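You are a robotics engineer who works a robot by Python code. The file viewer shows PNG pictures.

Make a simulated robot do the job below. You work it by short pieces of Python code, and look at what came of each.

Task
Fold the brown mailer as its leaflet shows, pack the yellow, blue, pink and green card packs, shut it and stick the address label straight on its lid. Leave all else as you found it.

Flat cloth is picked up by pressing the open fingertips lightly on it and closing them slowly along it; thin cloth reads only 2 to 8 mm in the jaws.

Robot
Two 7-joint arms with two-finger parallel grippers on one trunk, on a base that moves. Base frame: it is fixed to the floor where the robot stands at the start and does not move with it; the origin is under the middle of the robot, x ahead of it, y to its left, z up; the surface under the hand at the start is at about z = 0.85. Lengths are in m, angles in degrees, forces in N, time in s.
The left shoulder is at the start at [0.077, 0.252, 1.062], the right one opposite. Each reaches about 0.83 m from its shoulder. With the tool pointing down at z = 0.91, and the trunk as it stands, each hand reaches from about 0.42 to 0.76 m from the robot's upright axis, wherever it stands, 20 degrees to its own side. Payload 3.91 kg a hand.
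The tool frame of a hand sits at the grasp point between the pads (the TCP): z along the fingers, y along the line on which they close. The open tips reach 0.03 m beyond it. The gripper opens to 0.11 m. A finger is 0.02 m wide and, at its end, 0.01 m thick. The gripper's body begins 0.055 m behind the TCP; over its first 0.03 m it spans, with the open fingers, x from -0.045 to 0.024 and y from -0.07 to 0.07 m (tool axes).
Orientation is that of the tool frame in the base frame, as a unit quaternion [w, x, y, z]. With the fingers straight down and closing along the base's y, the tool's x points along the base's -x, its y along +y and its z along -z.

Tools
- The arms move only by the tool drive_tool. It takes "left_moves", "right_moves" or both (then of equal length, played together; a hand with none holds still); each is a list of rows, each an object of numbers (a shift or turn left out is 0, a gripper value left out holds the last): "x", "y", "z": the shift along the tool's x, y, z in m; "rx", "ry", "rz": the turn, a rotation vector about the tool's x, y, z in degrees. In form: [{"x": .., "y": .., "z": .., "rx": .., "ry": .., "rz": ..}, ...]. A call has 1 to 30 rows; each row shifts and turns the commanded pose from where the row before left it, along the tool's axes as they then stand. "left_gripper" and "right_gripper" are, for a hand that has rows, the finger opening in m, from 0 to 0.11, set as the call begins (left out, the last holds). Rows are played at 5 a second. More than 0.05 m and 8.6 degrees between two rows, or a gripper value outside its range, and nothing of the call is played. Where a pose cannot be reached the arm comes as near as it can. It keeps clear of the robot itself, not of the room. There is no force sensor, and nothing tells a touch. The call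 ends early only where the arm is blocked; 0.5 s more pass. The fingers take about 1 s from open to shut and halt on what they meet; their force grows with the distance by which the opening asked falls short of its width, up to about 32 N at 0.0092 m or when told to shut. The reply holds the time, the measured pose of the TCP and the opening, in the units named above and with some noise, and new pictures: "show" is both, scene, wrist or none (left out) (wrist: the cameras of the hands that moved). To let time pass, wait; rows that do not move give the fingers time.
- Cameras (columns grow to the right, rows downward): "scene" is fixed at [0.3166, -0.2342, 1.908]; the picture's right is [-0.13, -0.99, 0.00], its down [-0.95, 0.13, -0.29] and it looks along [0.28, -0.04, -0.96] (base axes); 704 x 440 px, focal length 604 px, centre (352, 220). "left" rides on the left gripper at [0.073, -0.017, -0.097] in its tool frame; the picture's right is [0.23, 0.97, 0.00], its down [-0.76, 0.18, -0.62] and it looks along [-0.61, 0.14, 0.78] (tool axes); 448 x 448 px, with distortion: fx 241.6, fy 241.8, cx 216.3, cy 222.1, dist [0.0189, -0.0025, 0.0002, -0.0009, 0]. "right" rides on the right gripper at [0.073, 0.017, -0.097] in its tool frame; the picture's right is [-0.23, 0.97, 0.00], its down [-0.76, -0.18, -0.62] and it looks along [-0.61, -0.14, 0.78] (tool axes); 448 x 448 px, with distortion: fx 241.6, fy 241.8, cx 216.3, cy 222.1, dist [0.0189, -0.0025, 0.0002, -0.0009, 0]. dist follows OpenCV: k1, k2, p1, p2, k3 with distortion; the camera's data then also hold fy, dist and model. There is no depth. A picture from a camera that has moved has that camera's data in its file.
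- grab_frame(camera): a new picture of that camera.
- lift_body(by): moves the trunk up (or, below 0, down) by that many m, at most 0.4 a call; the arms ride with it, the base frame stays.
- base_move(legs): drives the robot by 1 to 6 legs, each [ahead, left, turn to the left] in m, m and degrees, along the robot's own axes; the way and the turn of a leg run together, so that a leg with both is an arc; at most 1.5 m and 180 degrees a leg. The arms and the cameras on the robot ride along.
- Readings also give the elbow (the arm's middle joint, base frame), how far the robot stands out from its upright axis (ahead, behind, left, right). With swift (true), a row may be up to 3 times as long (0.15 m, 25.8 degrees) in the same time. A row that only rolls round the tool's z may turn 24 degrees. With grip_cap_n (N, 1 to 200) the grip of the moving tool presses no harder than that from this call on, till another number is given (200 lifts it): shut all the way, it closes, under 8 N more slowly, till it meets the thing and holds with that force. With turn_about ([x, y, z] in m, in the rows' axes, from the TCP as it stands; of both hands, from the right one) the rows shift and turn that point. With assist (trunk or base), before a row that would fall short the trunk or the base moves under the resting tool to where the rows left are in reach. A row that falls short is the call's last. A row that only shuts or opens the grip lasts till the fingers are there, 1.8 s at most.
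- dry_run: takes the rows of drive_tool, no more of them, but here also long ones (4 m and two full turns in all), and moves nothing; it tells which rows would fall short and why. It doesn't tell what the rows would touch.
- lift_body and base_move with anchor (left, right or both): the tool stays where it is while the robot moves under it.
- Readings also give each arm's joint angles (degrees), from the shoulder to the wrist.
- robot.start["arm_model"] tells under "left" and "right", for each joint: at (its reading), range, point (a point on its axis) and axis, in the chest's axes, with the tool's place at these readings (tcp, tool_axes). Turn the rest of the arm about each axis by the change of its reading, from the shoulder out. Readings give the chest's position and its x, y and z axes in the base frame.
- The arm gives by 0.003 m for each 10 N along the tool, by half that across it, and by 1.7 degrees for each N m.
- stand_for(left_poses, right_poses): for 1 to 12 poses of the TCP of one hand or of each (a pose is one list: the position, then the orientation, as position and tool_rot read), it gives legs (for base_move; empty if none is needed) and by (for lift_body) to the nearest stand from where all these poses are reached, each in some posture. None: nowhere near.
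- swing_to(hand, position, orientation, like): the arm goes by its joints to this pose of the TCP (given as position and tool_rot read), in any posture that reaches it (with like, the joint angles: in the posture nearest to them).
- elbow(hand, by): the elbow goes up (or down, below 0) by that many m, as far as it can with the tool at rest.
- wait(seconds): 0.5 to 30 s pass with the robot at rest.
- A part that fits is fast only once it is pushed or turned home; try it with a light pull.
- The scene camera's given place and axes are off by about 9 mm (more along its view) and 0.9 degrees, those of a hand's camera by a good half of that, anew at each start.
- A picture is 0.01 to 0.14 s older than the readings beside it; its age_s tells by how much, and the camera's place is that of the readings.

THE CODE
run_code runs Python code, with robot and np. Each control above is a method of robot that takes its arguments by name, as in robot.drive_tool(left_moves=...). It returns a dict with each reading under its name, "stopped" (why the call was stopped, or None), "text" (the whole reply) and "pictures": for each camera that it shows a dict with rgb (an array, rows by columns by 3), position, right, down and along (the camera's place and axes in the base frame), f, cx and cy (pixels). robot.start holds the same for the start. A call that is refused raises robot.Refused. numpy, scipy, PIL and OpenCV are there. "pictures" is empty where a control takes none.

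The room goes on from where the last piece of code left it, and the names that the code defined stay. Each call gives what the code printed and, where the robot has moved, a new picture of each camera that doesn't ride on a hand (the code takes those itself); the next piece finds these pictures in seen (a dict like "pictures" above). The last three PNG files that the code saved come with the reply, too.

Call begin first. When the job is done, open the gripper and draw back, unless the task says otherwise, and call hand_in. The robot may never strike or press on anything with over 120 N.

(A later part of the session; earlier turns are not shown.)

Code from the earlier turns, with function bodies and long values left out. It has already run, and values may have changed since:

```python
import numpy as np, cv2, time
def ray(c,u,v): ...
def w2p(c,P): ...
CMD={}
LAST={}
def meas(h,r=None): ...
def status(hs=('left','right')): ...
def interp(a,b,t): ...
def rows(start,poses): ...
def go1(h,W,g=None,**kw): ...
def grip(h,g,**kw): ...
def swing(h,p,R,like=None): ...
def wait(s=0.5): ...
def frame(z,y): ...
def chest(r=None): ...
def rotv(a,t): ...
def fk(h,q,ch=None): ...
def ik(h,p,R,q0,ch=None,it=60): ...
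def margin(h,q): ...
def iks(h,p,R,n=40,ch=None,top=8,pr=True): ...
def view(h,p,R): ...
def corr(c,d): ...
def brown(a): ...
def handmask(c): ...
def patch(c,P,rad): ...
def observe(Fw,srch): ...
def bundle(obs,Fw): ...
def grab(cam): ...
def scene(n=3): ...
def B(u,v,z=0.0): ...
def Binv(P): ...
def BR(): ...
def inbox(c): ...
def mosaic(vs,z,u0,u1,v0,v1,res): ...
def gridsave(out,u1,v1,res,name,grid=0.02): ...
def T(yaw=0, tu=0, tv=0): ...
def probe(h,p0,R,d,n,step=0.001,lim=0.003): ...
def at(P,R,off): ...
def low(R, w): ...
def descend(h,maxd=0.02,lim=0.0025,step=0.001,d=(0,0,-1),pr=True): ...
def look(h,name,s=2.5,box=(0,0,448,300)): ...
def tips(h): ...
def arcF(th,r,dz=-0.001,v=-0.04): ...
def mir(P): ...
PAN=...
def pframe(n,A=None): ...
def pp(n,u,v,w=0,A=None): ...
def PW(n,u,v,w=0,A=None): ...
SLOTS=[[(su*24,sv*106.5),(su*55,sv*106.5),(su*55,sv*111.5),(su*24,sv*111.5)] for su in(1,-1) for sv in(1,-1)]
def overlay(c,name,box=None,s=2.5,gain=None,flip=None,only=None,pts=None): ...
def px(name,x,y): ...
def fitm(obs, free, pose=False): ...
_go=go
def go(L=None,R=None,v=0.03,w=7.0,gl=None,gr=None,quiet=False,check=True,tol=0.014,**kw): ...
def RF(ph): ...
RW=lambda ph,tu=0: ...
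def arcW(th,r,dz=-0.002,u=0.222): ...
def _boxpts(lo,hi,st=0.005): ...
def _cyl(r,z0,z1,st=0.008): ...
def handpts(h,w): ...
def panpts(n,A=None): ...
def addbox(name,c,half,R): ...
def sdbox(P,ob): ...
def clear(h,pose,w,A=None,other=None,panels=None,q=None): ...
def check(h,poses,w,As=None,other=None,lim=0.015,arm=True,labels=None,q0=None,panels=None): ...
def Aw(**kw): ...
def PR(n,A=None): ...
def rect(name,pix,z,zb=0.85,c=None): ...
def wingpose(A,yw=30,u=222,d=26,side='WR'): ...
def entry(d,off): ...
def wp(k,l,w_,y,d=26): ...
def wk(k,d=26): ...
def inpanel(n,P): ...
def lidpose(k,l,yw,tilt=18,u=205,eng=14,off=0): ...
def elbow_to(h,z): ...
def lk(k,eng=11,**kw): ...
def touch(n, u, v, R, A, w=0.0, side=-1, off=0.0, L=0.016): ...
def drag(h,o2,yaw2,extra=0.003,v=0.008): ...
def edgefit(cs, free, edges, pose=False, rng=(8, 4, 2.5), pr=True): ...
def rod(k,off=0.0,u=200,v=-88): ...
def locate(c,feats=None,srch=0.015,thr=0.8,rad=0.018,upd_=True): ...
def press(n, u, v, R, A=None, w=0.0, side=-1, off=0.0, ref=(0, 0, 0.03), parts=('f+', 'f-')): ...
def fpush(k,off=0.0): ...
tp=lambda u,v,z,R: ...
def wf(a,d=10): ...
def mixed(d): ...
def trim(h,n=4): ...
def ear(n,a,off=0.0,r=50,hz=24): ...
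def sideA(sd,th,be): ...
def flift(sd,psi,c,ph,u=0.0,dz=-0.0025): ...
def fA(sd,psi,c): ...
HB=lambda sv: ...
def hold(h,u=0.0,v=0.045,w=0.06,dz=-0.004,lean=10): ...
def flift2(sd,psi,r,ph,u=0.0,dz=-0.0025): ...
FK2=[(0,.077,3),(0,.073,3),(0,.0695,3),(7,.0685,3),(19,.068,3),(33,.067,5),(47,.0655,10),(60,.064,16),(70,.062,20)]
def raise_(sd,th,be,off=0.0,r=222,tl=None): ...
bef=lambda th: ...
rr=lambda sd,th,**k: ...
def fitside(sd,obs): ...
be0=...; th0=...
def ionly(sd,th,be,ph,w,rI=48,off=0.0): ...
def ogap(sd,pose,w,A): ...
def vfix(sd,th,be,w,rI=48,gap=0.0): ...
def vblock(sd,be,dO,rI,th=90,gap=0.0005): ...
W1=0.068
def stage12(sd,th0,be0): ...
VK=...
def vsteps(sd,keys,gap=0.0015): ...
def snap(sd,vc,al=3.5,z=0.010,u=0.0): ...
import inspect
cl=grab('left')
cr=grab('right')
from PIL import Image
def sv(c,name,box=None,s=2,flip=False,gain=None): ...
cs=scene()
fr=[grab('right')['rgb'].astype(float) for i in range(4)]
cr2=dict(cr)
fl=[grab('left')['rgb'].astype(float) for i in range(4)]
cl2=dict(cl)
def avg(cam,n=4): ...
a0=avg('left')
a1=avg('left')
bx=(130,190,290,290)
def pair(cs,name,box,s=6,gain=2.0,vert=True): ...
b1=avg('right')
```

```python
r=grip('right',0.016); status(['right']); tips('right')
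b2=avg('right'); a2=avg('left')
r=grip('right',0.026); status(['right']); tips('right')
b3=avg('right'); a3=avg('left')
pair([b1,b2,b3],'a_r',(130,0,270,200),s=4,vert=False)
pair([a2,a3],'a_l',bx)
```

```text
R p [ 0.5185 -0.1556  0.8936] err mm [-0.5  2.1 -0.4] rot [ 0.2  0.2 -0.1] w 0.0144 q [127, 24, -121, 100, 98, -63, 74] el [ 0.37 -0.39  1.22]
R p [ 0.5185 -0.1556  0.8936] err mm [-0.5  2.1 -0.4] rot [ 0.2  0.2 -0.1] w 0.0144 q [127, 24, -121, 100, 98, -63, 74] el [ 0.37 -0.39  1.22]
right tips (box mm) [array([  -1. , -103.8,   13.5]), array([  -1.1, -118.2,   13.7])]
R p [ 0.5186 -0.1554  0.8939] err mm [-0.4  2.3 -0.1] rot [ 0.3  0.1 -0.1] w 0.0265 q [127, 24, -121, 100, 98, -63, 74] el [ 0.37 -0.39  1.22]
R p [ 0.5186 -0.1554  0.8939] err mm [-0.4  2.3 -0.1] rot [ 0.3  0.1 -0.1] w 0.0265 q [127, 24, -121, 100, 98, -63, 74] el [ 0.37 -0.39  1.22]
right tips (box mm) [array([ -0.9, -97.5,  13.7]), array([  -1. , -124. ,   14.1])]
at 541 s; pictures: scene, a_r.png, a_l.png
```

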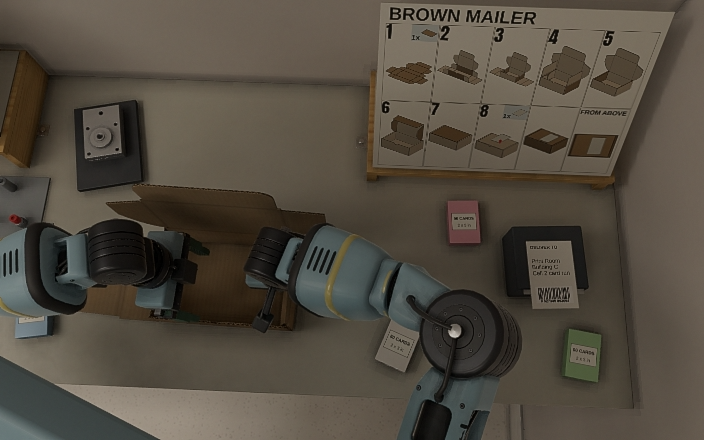

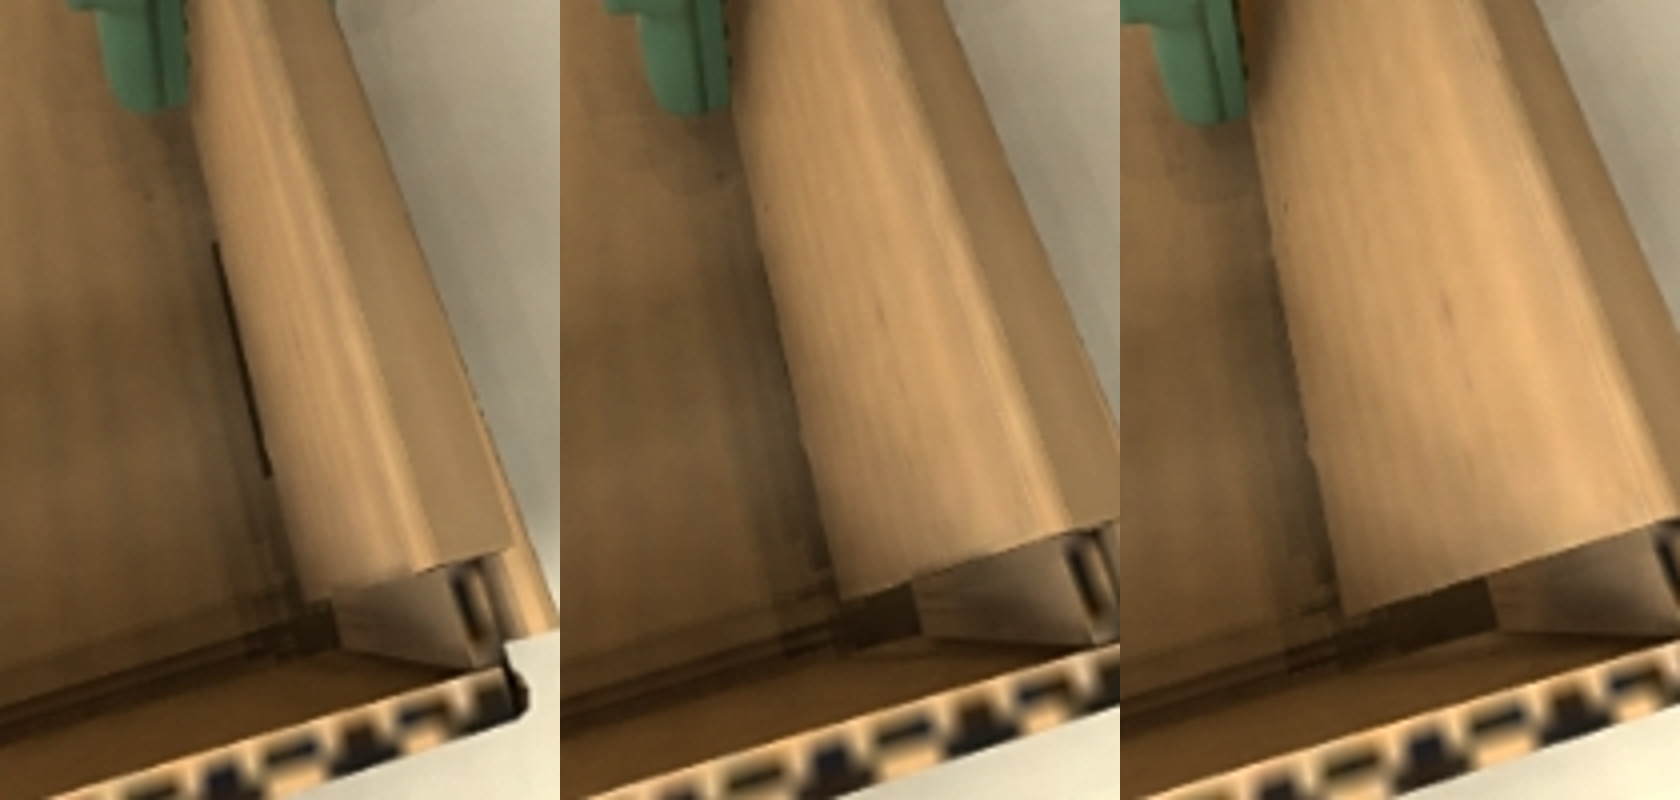

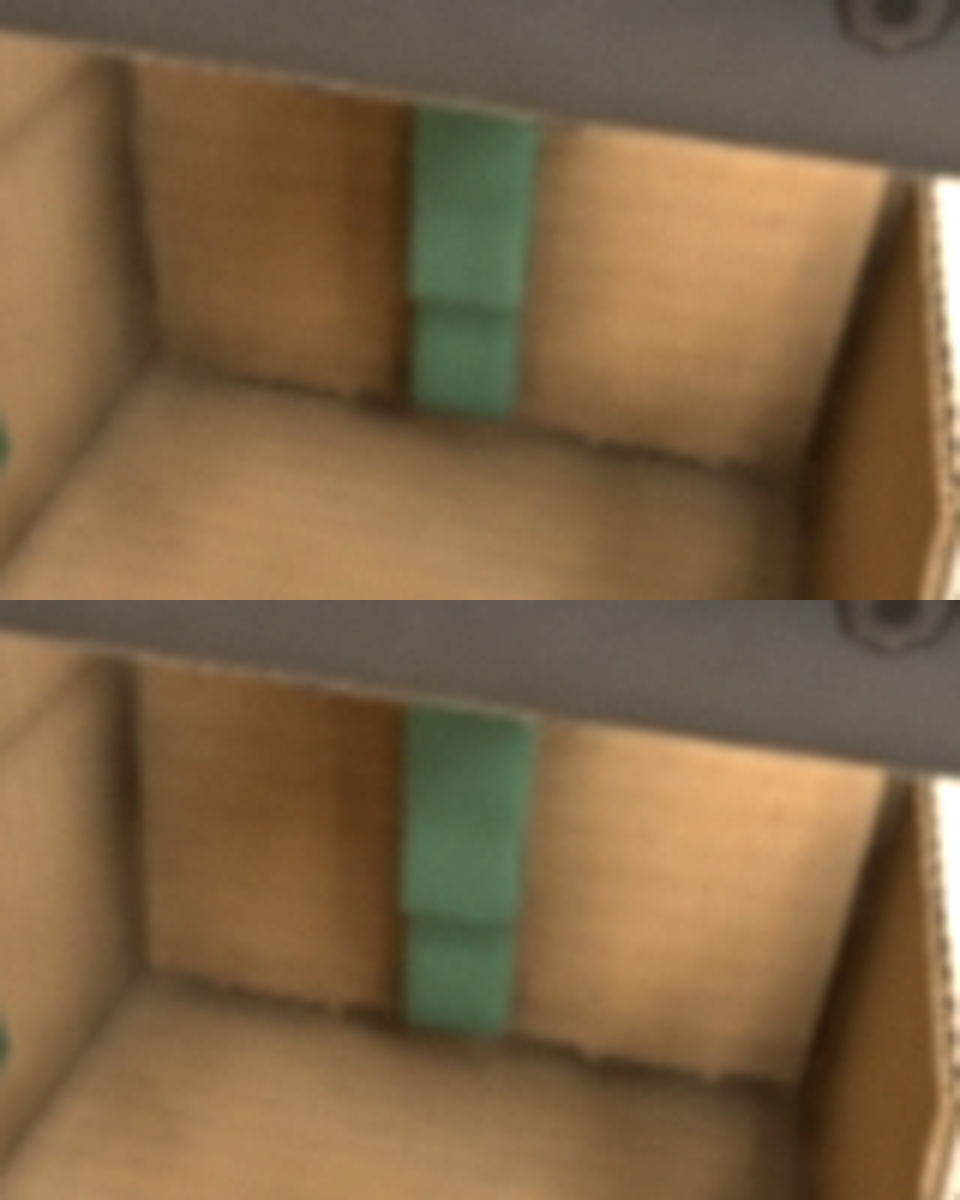

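```python
r=grip('right',0.0,grip_cap_n=10); status(['right']); tips('right')
go1('right',[snap('R',0.113,1,0.0135)],quiet=True)
go1('left',[tp(-0.02,0.03,0.11,T(-90,0,-15))],quiet=True)
hold('left',u=0.0,v=0.055,w=0.06,dz=-0.004)
poses=[tp(0-0.02*k/4,-0.113,0.0135+(0.03-0.0135)*k/4,T(0,30*k/4,0)) for k in range(5)]
check('right',poses,0.014,other=(meas('left'),0.06)) if False else None
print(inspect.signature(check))
for p in poses:
    print(ik('right',p[0],p[1]) if False else '')
print(robot.dry_run(right_moves=rows(CMD['right'],poses))['text'][:600])
```

```text
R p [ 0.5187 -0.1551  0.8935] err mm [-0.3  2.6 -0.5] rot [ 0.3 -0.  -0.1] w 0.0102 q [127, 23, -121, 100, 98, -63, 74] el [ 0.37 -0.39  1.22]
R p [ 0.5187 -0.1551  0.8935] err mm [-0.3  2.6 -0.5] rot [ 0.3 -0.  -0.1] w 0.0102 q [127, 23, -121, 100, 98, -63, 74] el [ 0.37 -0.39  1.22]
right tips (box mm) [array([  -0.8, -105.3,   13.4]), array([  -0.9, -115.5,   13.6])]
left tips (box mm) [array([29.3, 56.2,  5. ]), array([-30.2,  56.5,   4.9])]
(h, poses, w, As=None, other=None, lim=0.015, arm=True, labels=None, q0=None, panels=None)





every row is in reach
at 547 s; pictures: scene
```

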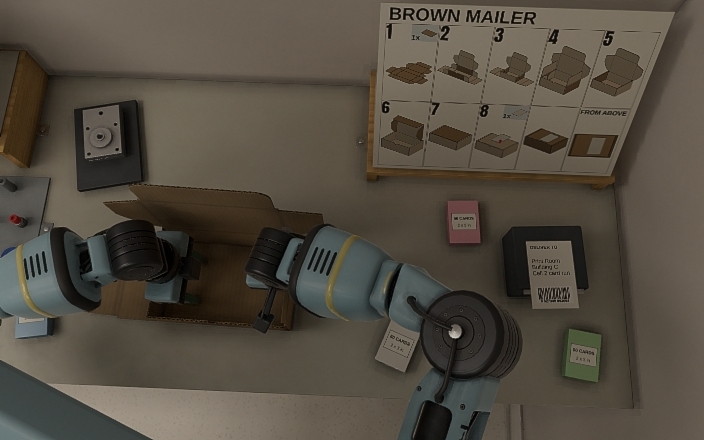

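```python
r=grip('right',0.014); 
go1('right',poses,v=0.02,w=8,quiet=True); status(['right']); tips('right')
e0=avg('right')
r=grip('right',0.0,grip_cap_n=10); status(['right']); tips('right')
e1=avg('right')
sv(e1,'a_r',flip=True,gain=1.8)
P=w2p(e1,B(-0.071,-0.112,0.075)); print(P)
x,y=np.array(P).ravel()[:2].astype(int)
pair([e0,e1],'a_z',(x-40,y-40,x+40,y+40),s=10,vert=False)
```

```text
R p [ 0.5185 -0.1568  0.8934] err mm [-0.5  0.9 -0.1] rot [ 0.1  0.1 -0.2] w 0.014 q [127, 23, -122, 100, 98, -63, 74] el [ 0.36 -0.38  1.22]
R p [ 0.4843 -0.1511  0.9054] err mm [-0.3  0.3 -0.6] rot [ 0.5 -0.2  0.1] w 0.0139 q [131, 24, -128, 126, 53, -65, 117] el [ 0.36 -0.39  1.25]
right tips (box mm) [array([ -20.3, -105.6,   29.5]), array([ -20.3, -119.5,   29.4])]
R p [ 0.4844 -0.1507  0.9051] err mm [-0.2  0.7 -0.9] rot [-0.1 -0.   0. ] w 0.009 q [131, 23, -128, 126, 53, -66, 117] el [ 0.36 -0.39  1.25]
R p [ 0.4844 -0.1507  0.9051] err mm [-0.2  0.7 -0.9] rot [-0.1 -0.   0. ] w 0.009 q [131, 23, -128, 126, 53, -66, 117] el [ 0.36 -0.39  1.25]
right tips (box mm) [array([ -20.3, -107.9,   29.1]), array([ -20.3, -116.9,   29.1])]
[[203.8737 226.9031]]
at 550 s; pictures: scene, a_r.png, a_z.png
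```

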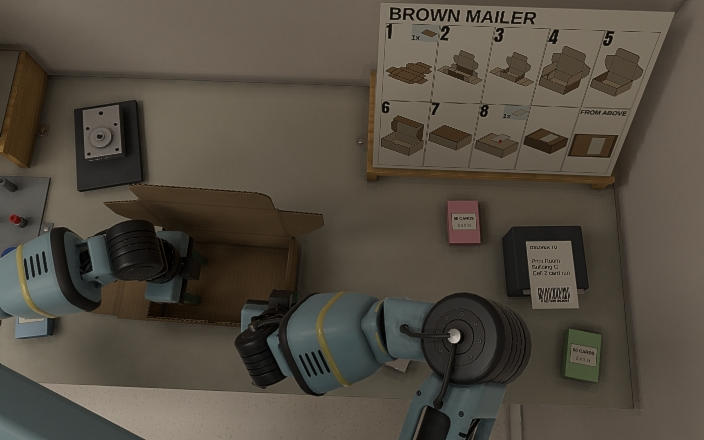

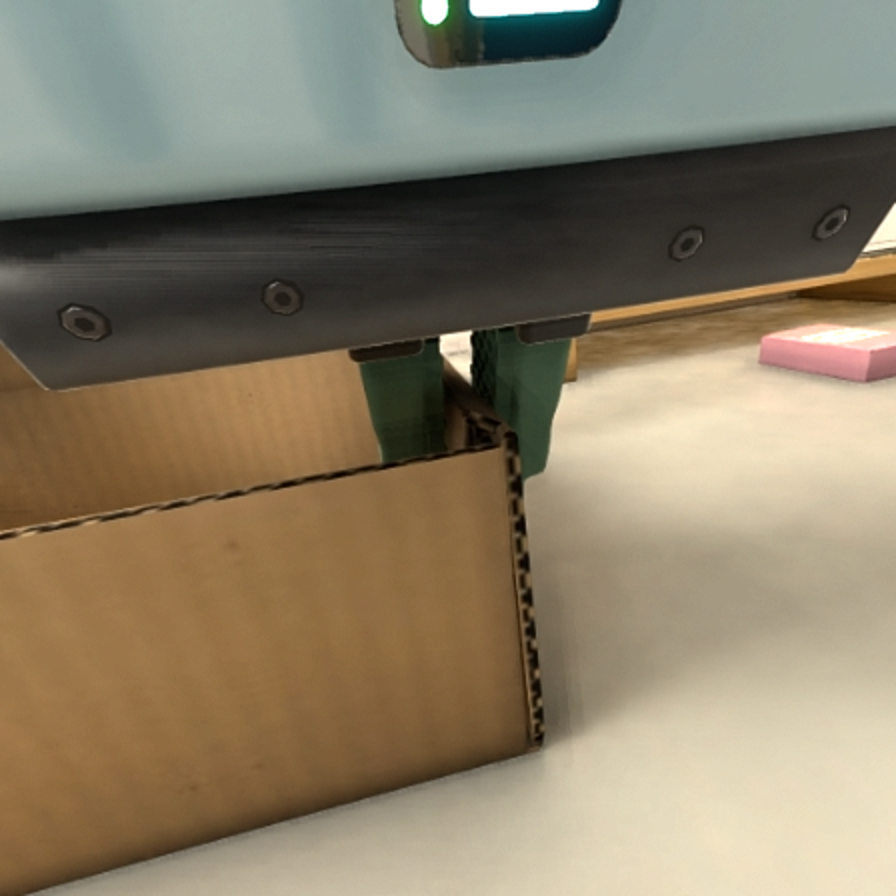

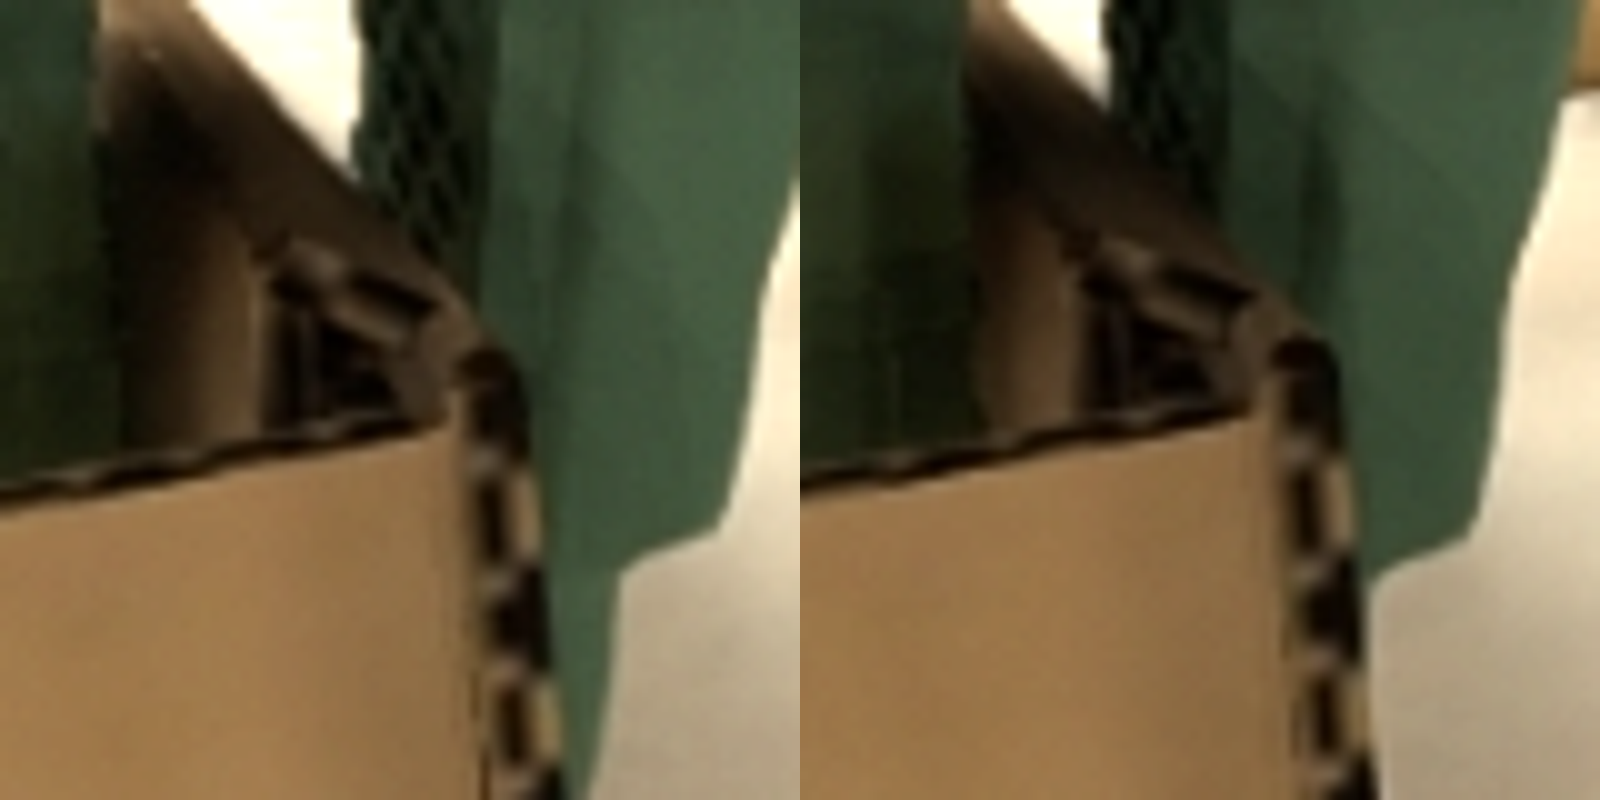

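```python
# where is the palm's edge in the tool frame?
p,R=meas('right')
for (X,Y) in [(450,333),(300,357),(700,292)]:
    xx,yy=447-X/2,447-Y/2
    d=ray(e1,np.array([[xx,yy]])) if True else None
    d=np.array(d).ravel()[-3:]
    o=R.T@(np.array(e1['position'])-p); dd=R.T@d
    t=(0.024-o[0])/dd[0]; print(np.round((o+t*dd)*1000,1))
r=grip('right',0.014)
PP=lambda z,u=0.012,tu=33: tp(u,-0.113,z,T(0,tu,0))
go1('right',[PP(0.030)],v=0.02,quiet=True)
r=grip('right',0.0,grip_cap_n=8); status(['right']); tips('right')
e2=avg('right',2); sv(e2,'a_r',flip=True,gain=1.8)
```

```text
Traceback (most recent call last):
  File "code98", line 6, in <module>
    d=ray(e1,np.array([[xx,yy]])) if True else None
      ~~~^^^^^^^^^^^^^^^^^^^^^^^^
TypeError: ray() missing 1 required positional argument: 'v'
at 550 s; pictures: none, as the robot has not moved
```

```python
p,R=meas('right')
for (X,Y) in [(450,333),(300,357),(700,292)]:
    d=np.array(ray(e1,447-X/2,447-Y/2)).ravel()[-3:]
    o=R.T@(np.array(e1['position'])-p); dd=R.T@d
    t=(0.024-o[0])/dd[0]; print(np.round((o+t*dd)*1000,1))
r=grip('right',0.014)
PP=lambda z,u=0.012,tu=33: tp(u,-0.113,z,T(0,tu,0))
go1('right',[PP(0.030)],v=0.02,quiet=True)
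r=grip('right',0.0,grip_cap_n=8); status(['right']); tips('right')
e2=avg('right',2); sv(e2,'a_r',flip=True,gain=1.8)
```

```text
[ 24.    6.9 -61.6]
[ 24.   25.5 -61.5]
[ 24.  -27.7 -61.9]
R p [ 0.4845 -0.1508  0.9051] err mm [-0.1  0.6 -0.9] rot [ 0.1 -0.2 -0. ] w 0.0141 q [131, 23, -128, 126, 53, -66, 117] el [ 0.36 -0.38  1.24]
R p [ 0.5139 -0.1575  0.906 ] err mm [-0.8 -0.2  0.8] rot [-0.1 -0.   0.1] w 0.0091 q [130, 25, -126, 122, 50, -66, 113] el [ 0.36 -0.39  1.23]
R p [ 0.5139 -0.1575  0.906 ] err mm [-0.8 -0.2  0.8] rot [-0.1 -0.   0.1] w 0.0091 q [130, 25, -126, 122, 50, -66, 113] el [ 0.36 -0.39  1.23]
right tips (box mm) [array([  11.3, -108.8,   30.9]), array([  11.3, -117.9,   30.9])]
at 553 s; pictures: scene, a_r.png
```

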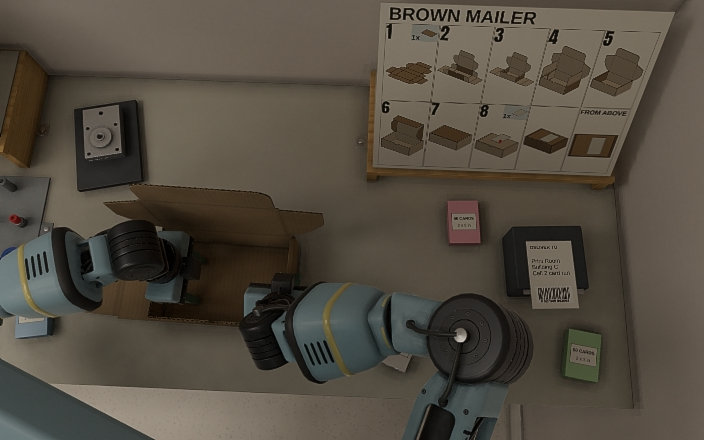

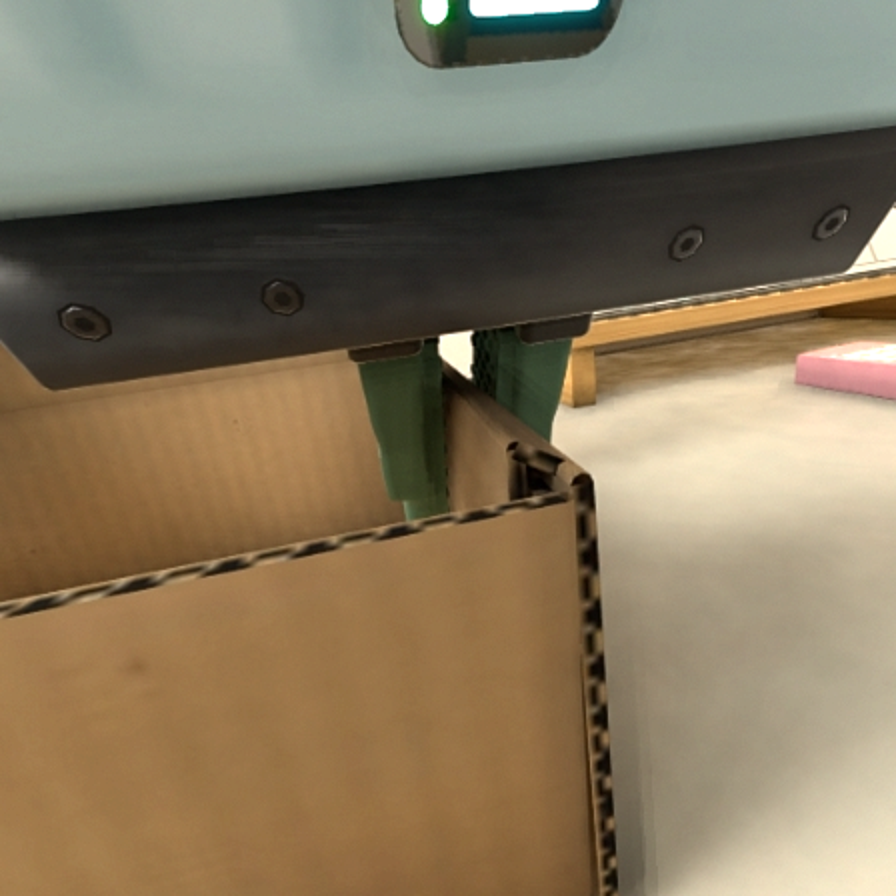

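```python
EV=[]
def endcrop(c,sd='R',half=35,s=6,gain=2.2):
    sv_=1 if sd=='L' else -1
    x,y=np.array(w2p(c,B(-0.072,sv_*0.113,0.075))).ravel()[:2].astype(int)
    im=Image.fromarray(np.clip(c['rgb'].astype(float)*gain,0,255).astype(np.uint8)).crop((x-half,y-half,x+half,y+half)).resize((2*half*s,2*half*s),Image.BICUBIC).rotate(180)
    return np.array(im)
for z in (0.020,0.014,0.010,0.006):
    go1('right',[PP(z)],v=0.01,quiet=True,tol=0.02); status(['right']); tips('right')
    EV.append(avg('right',2))
Image.fromarray(np.concatenate([np.concatenate([endcrop(c,half=45) for c in EV[:2]],1),np.concatenate([endcrop(c,half=45) for c in EV[2:]],1)],0)).save('a_z.png')
sv(EV[-1],'a_r',flip=True,gain=1.8)
```

```text
R p [ 0.5141 -0.1568  0.8973] err mm [-0.6  0.5  2.1] rot [-0.1 -0.1 -0. ] w 0.009 q [129, 24, -127, 121, 49, -66, 114] el [ 0.36 -0.39  1.23]
right tips (box mm) [array([  11.4, -108.2,   22.2]), array([  11.4, -117.2,   22.2])]
R p [ 0.5155 -0.1575  0.8957] err mm [ 0.8 -0.2  6.5] rot [-0.3 -0.1  0. ] w 0.009 q [128, 24, -127, 121, 49, -66, 114] el [ 0.36 -0.39  1.22]
right tips (box mm) [array([  12.9, -108.6,   20.6]), array([  12.9, -117.6,   20.6])]
R p [ 0.5142 -0.1568  0.8943] err mm [-0.5  0.5  9.1] rot [-0.1 -0.1 -0. ] w 0.0091 q [128, 24, -127, 121, 49, -66, 114] el [ 0.36 -0.39  1.22]
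right tips (box mm) [array([  11.5, -108.1,   19.2]), array([  11.5, -117.2,   19.2])]
R p [ 0.5151 -0.157   0.893 ] err mm [ 0.4  0.3 11.8] rot [-0.1  0.3 -0.2] w 0.0094 q [128, 24, -127, 121, 49, -66, 113] el [ 0.36 -0.39  1.22]
right tips (box mm) [array([  12.2, -108. ,   17.7]), array([  12.2, -117.4,   17.8])]
at 556 s; pictures: scene, a_z.png, a_r.png
```

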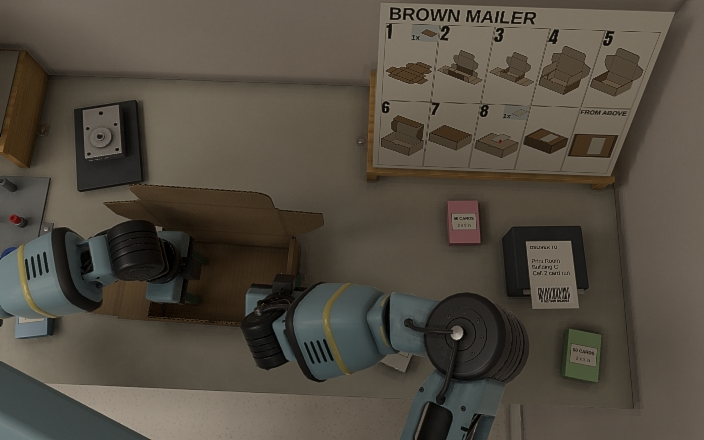

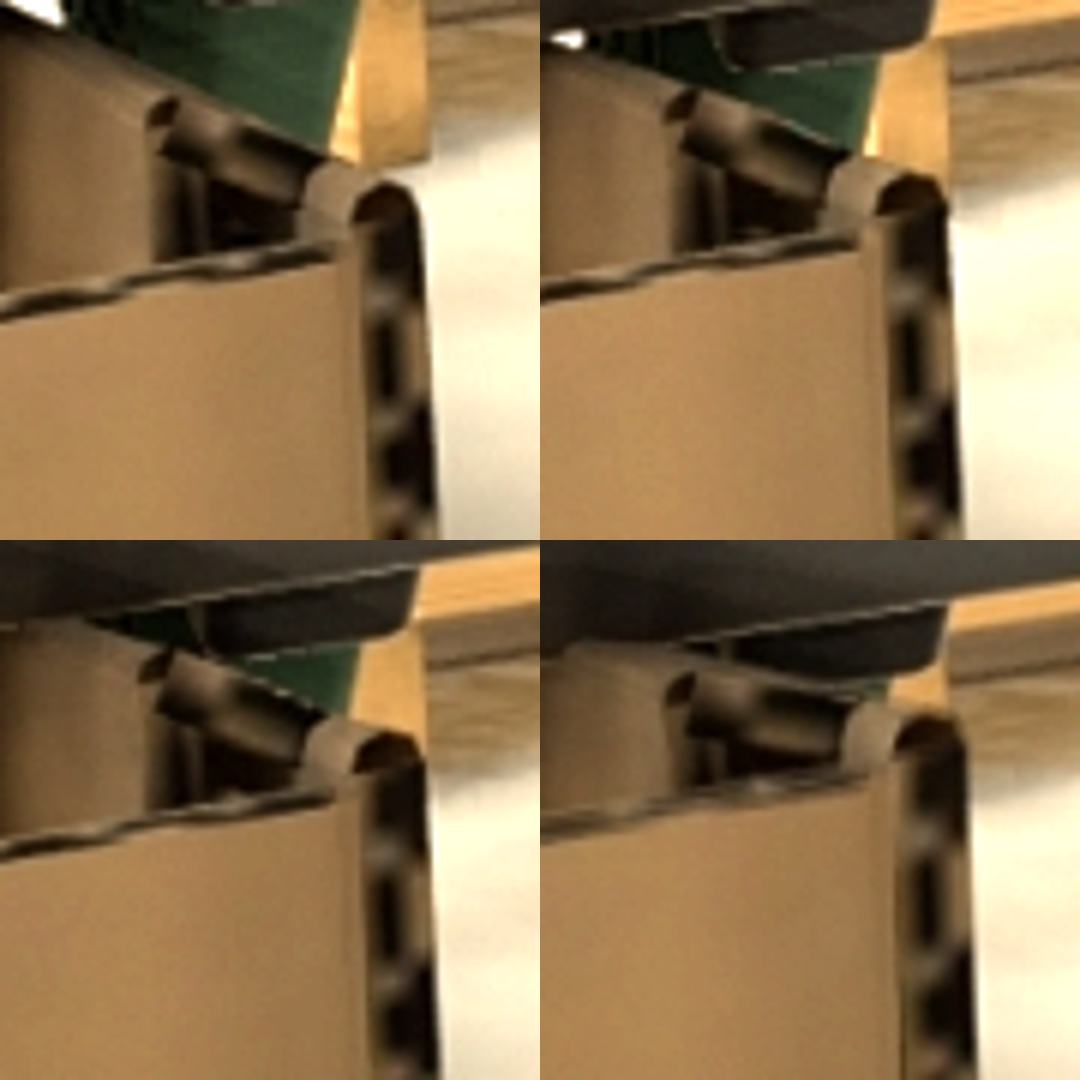

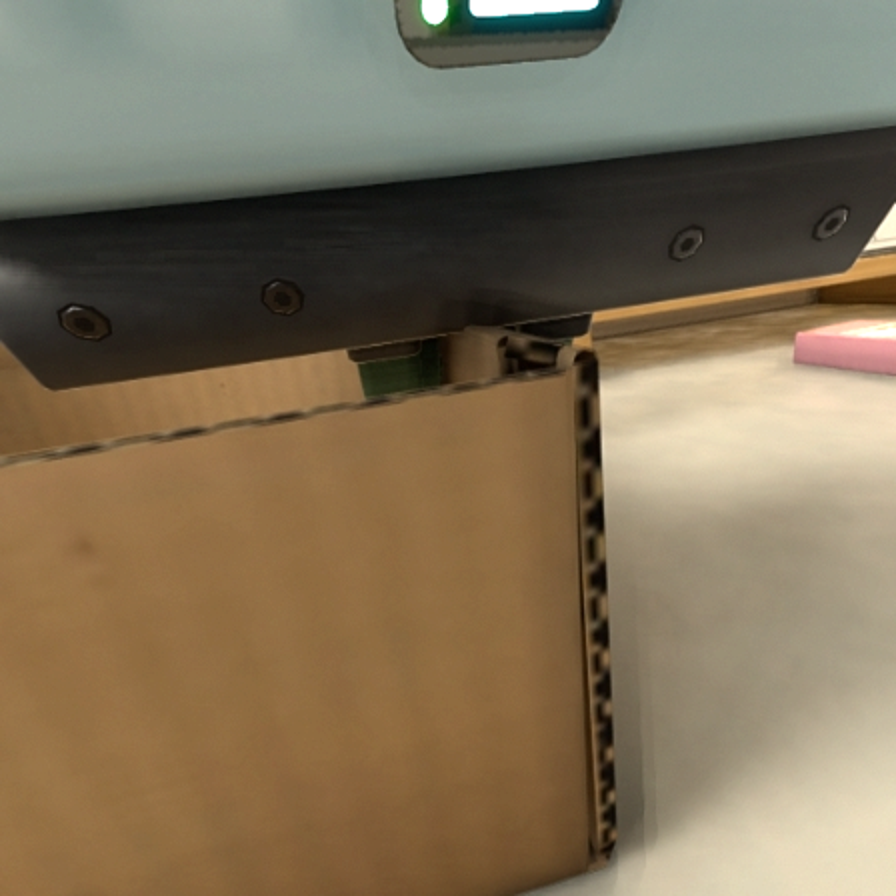

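```python
EV=[avg('right',1)]
for z in (0.003,0.000,-0.003):
    go1('right',[PP(z)],v=0.01,quiet=True,tol=0.025); status(['right']); tips('right')
    EV.append(avg('right',2))
def grid4(EV,sd='R',name='a_z'):
    ims=[endcrop(c,sd,half=45) for c in EV]
    while len(ims)<4: ims.append(np.zeros_like(ims[0]))
    Image.fromarray(np.concatenate([np.concatenate(ims[:2],1),np.concatenate(ims[2:4],1)],0)).save(name+'.png')
grid4(EV)
a4=avg('left'); sv(a4,'a_l',flip=True,gain=1.6)
```

```text
R p [ 0.515  -0.1578  0.8901] err mm [ 0.3 -0.5 11.9] rot [-0.1  0.8 -0.3] w 0.0097 q [127, 24, -127, 120, 50, -66, 113] el [ 0.36 -0.39  1.22]
right tips (box mm) [array([  12.1, -108.7,   14.7]), array([  12. , -118.4,   14.7])]
R p [ 0.5136 -0.1568  0.8889] err mm [-1.1  0.5 13.7] rot [ 0.1  1.5 -0.3] w 0.0097 q [125, 25, -125, 120, 50, -66, 112] el [ 0.36 -0.39  1.21]
right tips (box mm) [array([  10.2, -108. ,   13.3]), array([  10.2, -117.7,   13.3])]
R p [ 0.5135 -0.1567  0.8886] err mm [-1.2  0.6 16.4] rot [ 0.1  1.6 -0.4] w 0.0097 q [125, 25, -125, 119, 50, -66, 112] el [ 0.36 -0.39  1.21]
right tips (box mm) [array([  10. , -107.9,   13. ]), array([  10. , -117.6,   13. ])]
at 558 s; pictures: scene, a_z.png, a_l.png
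```

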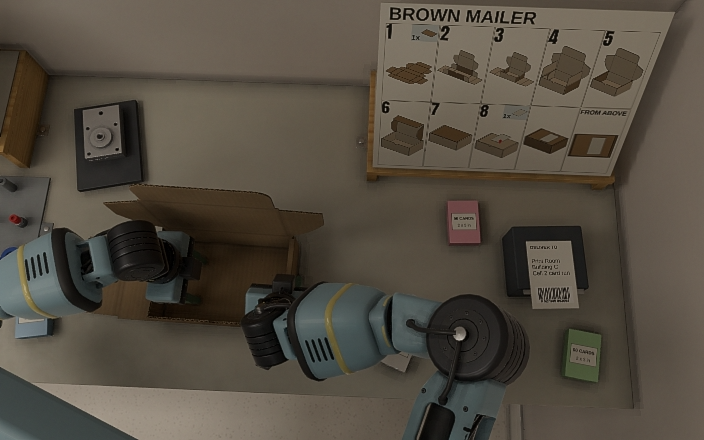

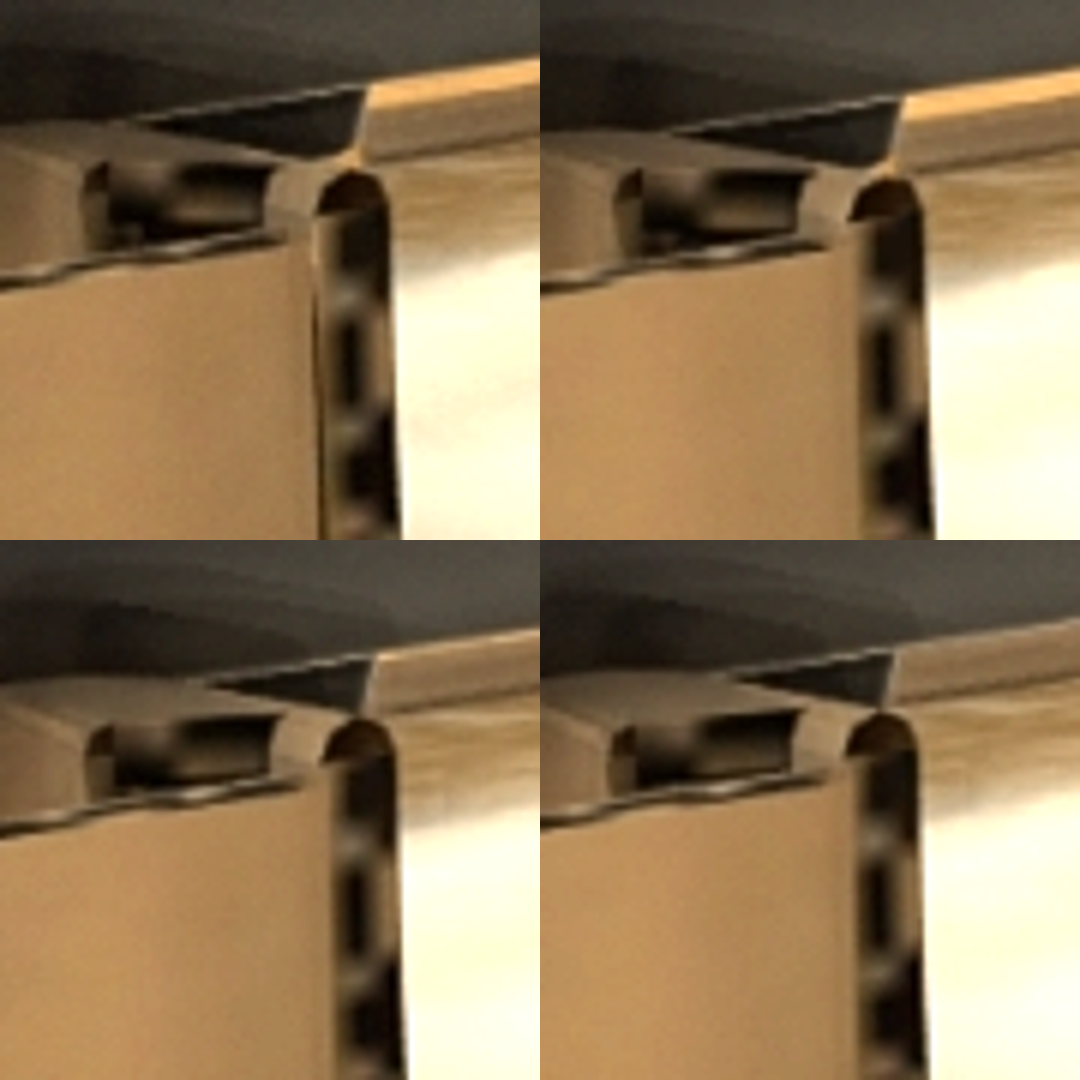

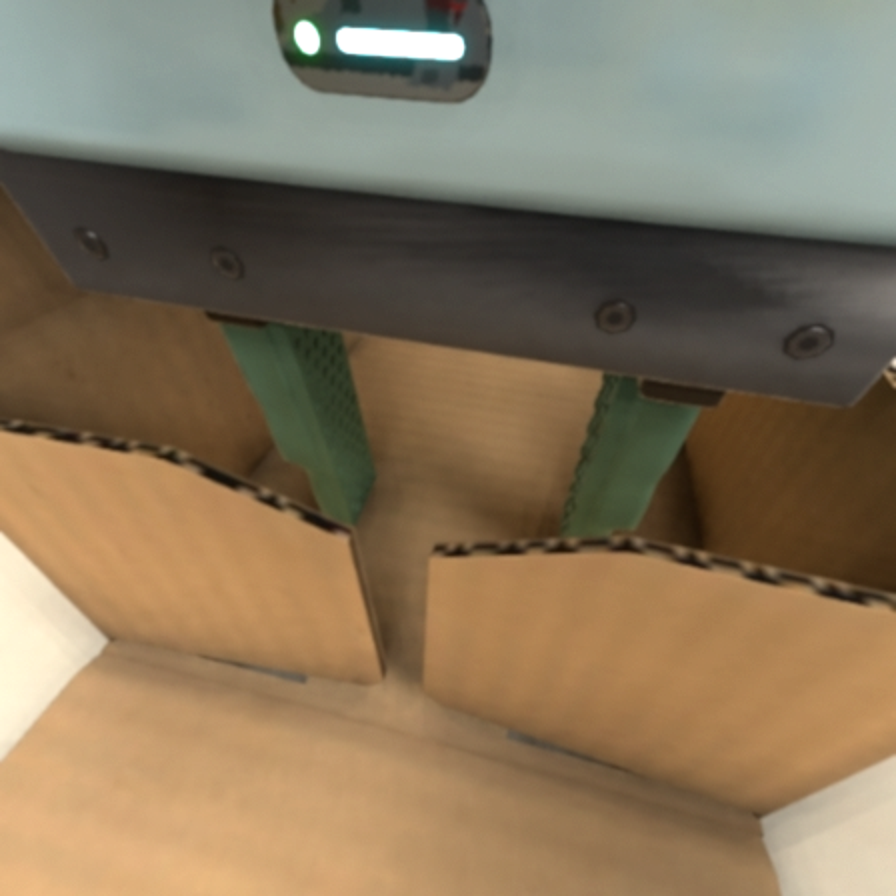

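```python
EV=[]
go1('right',[PP(0.001)],v=0.02,quiet=True,tol=0.025)
r=grip('right',0.022,grip_cap_n=200,tol=0.025); EV.append(avg('right',1))
for z in (0.012,0.020,0.032):
    go1('right',[PP(z)],v=0.015,quiet=True,tol=0.025); status(['right']); tips('right')
    EV.append(avg('right',2))
grid4(EV); sv(EV[-1],'a_r',flip=True,gain=1.8)
```

```text
R p [ 0.5143 -0.1553  0.8899] err mm [-0.4  2.  13.7] rot [0.6 1.7 0.1] w 0.0223 q [125, 25, -125, 120, 50, -66, 111] el [ 0.36 -0.39  1.21]
R p [ 0.5147 -0.1569  0.8914] err mm [0.  0.4 4.2] rot [0.2 0.9 0. ] w 0.0223 q [125, 26, -125, 120, 49, -67, 112] el [ 0.36 -0.4   1.21]
right tips (box mm) [array([  11.5, -101.4,   16. ]), array([  11.5, -123.7,   16. ])]
R p [ 0.5128 -0.1577  0.8936] err mm [-1.9 -0.4 -1.6] rot [-0.   0.1 -0. ] w 0.0223 q [125, 26, -125, 121, 48, -68, 112] el [ 0.36 -0.4   1.21]
right tips (box mm) [array([  10.2, -102.6,   18.4]), array([  10.2, -124.9,   18.4])]
R p [ 0.5129 -0.1558  0.9058] err mm [-1.8  1.5 -1.4] rot [-0.   0.1 -0. ] w 0.0223 q [128, 26, -125, 122, 50, -67, 112] el [ 0.36 -0.4   1.23]
right tips (box mm) [array([   9.9, -100.7,   30.6]), array([   9.9, -123. ,   30.6])]
at 561 s; pictures: scene, a_z.png, a_r.png
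```

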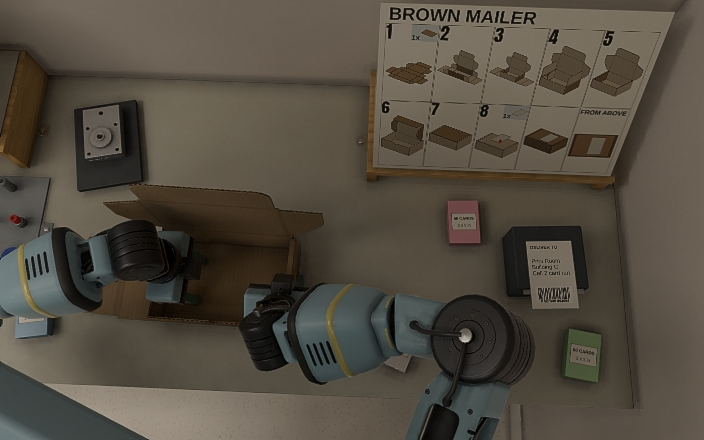

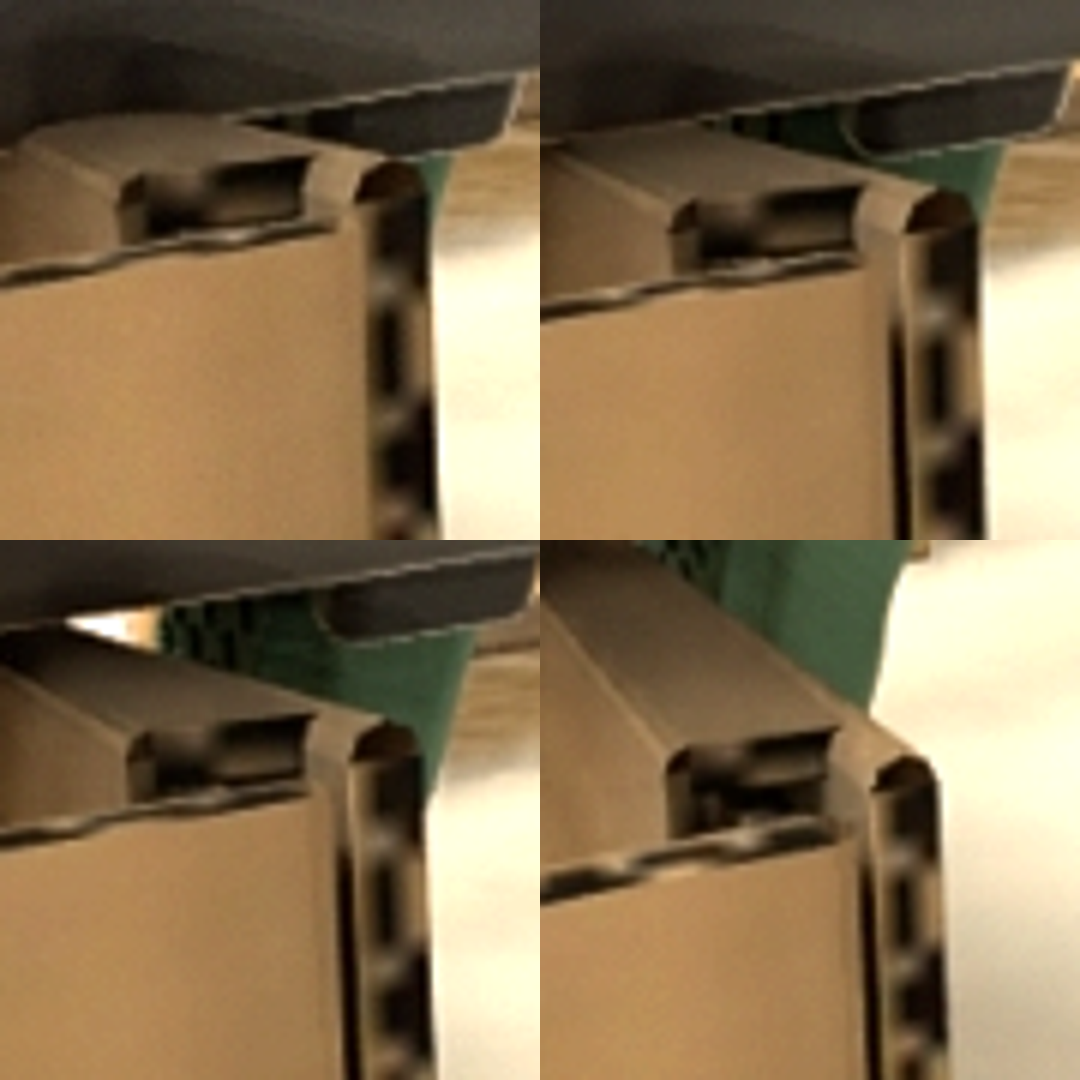

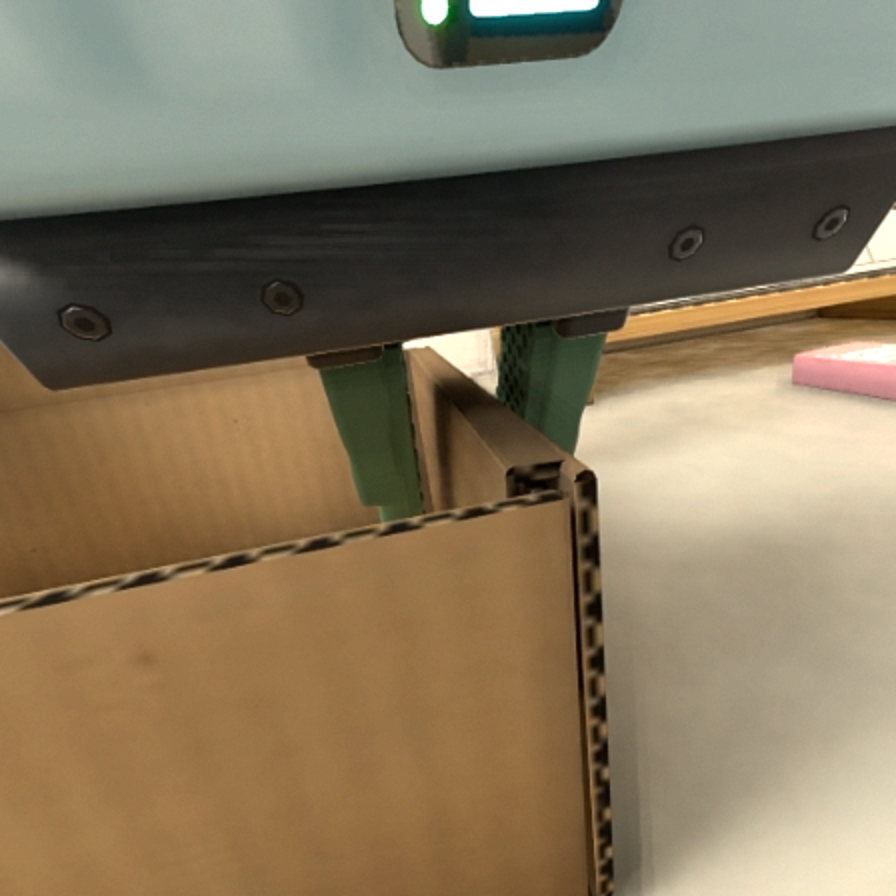

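```python
r=grip('right',0.05)
go1('right',[tp(0.0,-0.105,0.05,T(0,15,0)),tp(0.0,-0.10,0.10,T(0,0,0))],quiet=True)
wait(2)
b=avg('right',2); sv(b,'a_r',flip=True,gain=1.6)
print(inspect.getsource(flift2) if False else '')
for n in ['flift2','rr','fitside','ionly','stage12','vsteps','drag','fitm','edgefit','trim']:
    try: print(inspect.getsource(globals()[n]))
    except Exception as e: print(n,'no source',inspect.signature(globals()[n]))
print(FK2,VK,be0,th0,W1)
```

```text
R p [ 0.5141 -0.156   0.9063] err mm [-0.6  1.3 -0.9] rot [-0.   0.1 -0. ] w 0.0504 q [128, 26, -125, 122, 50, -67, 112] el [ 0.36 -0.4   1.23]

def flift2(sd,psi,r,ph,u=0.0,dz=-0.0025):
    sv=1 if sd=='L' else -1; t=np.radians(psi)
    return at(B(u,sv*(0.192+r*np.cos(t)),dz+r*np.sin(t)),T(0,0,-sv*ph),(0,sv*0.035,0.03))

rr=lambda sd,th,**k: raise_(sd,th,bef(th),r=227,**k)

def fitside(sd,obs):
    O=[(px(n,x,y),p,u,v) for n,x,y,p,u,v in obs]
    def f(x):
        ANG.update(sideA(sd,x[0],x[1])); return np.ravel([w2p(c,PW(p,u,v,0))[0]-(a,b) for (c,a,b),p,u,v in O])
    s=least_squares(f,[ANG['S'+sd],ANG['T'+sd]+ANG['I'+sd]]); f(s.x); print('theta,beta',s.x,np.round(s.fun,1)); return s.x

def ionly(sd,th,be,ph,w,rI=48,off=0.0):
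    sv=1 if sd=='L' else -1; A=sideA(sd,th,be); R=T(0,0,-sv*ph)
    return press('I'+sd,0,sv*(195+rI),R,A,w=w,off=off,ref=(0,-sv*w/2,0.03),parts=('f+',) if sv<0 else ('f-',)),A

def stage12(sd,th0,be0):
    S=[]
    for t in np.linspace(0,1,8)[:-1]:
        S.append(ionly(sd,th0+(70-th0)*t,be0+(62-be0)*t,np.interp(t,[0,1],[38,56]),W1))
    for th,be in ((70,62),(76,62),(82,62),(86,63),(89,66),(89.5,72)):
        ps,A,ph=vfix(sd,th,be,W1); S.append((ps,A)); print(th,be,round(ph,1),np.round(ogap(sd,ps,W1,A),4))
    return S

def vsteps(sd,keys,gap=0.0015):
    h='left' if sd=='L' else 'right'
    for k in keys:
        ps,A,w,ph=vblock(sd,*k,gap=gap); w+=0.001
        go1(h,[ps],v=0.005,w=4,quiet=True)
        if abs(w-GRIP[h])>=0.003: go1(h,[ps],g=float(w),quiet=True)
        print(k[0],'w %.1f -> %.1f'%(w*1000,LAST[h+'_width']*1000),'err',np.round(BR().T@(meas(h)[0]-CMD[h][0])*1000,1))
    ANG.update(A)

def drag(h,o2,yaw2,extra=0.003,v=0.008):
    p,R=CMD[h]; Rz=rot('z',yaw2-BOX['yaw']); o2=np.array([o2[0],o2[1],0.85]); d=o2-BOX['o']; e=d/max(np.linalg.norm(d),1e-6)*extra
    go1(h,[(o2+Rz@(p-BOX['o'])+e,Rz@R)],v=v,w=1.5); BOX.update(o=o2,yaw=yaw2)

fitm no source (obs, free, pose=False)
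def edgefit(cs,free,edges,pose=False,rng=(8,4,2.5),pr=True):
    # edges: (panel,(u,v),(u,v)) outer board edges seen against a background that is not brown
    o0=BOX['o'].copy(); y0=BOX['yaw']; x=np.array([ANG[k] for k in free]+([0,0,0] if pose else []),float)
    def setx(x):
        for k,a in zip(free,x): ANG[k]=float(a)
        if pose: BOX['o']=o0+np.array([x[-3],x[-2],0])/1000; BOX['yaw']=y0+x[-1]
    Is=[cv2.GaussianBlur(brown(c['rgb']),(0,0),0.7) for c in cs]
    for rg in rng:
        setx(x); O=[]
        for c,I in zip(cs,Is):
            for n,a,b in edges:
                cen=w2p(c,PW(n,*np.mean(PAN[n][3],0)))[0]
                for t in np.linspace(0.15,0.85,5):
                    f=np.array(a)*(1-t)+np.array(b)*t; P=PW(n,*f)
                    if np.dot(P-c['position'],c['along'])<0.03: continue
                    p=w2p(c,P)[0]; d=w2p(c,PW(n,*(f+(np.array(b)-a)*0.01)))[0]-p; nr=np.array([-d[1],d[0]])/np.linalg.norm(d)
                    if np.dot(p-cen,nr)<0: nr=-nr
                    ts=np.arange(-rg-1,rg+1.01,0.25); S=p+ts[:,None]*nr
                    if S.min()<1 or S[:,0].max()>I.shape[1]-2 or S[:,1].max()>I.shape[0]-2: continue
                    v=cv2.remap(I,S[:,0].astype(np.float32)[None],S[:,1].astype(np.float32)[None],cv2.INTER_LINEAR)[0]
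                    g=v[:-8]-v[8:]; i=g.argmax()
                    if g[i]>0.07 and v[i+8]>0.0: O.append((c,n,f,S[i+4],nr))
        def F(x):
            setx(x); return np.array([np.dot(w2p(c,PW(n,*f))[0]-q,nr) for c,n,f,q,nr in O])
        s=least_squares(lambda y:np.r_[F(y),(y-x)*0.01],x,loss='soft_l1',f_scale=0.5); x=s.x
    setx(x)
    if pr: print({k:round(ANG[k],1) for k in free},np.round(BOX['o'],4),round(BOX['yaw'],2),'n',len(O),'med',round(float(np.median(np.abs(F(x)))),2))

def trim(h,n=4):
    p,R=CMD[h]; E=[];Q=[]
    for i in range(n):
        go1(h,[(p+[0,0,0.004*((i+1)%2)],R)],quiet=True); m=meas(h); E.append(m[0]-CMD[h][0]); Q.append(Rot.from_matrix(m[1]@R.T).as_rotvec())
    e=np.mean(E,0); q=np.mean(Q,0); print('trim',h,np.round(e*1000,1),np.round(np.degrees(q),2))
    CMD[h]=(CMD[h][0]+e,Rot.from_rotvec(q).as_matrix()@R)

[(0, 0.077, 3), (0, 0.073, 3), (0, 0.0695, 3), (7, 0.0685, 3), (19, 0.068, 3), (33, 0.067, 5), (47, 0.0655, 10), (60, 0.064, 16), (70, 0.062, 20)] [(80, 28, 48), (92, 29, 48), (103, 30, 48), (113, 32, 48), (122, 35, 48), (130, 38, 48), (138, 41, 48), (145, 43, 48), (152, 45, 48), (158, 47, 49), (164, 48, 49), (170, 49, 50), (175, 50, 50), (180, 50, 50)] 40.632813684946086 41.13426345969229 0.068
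at 566 s; pictures: scene, a_r.png
```

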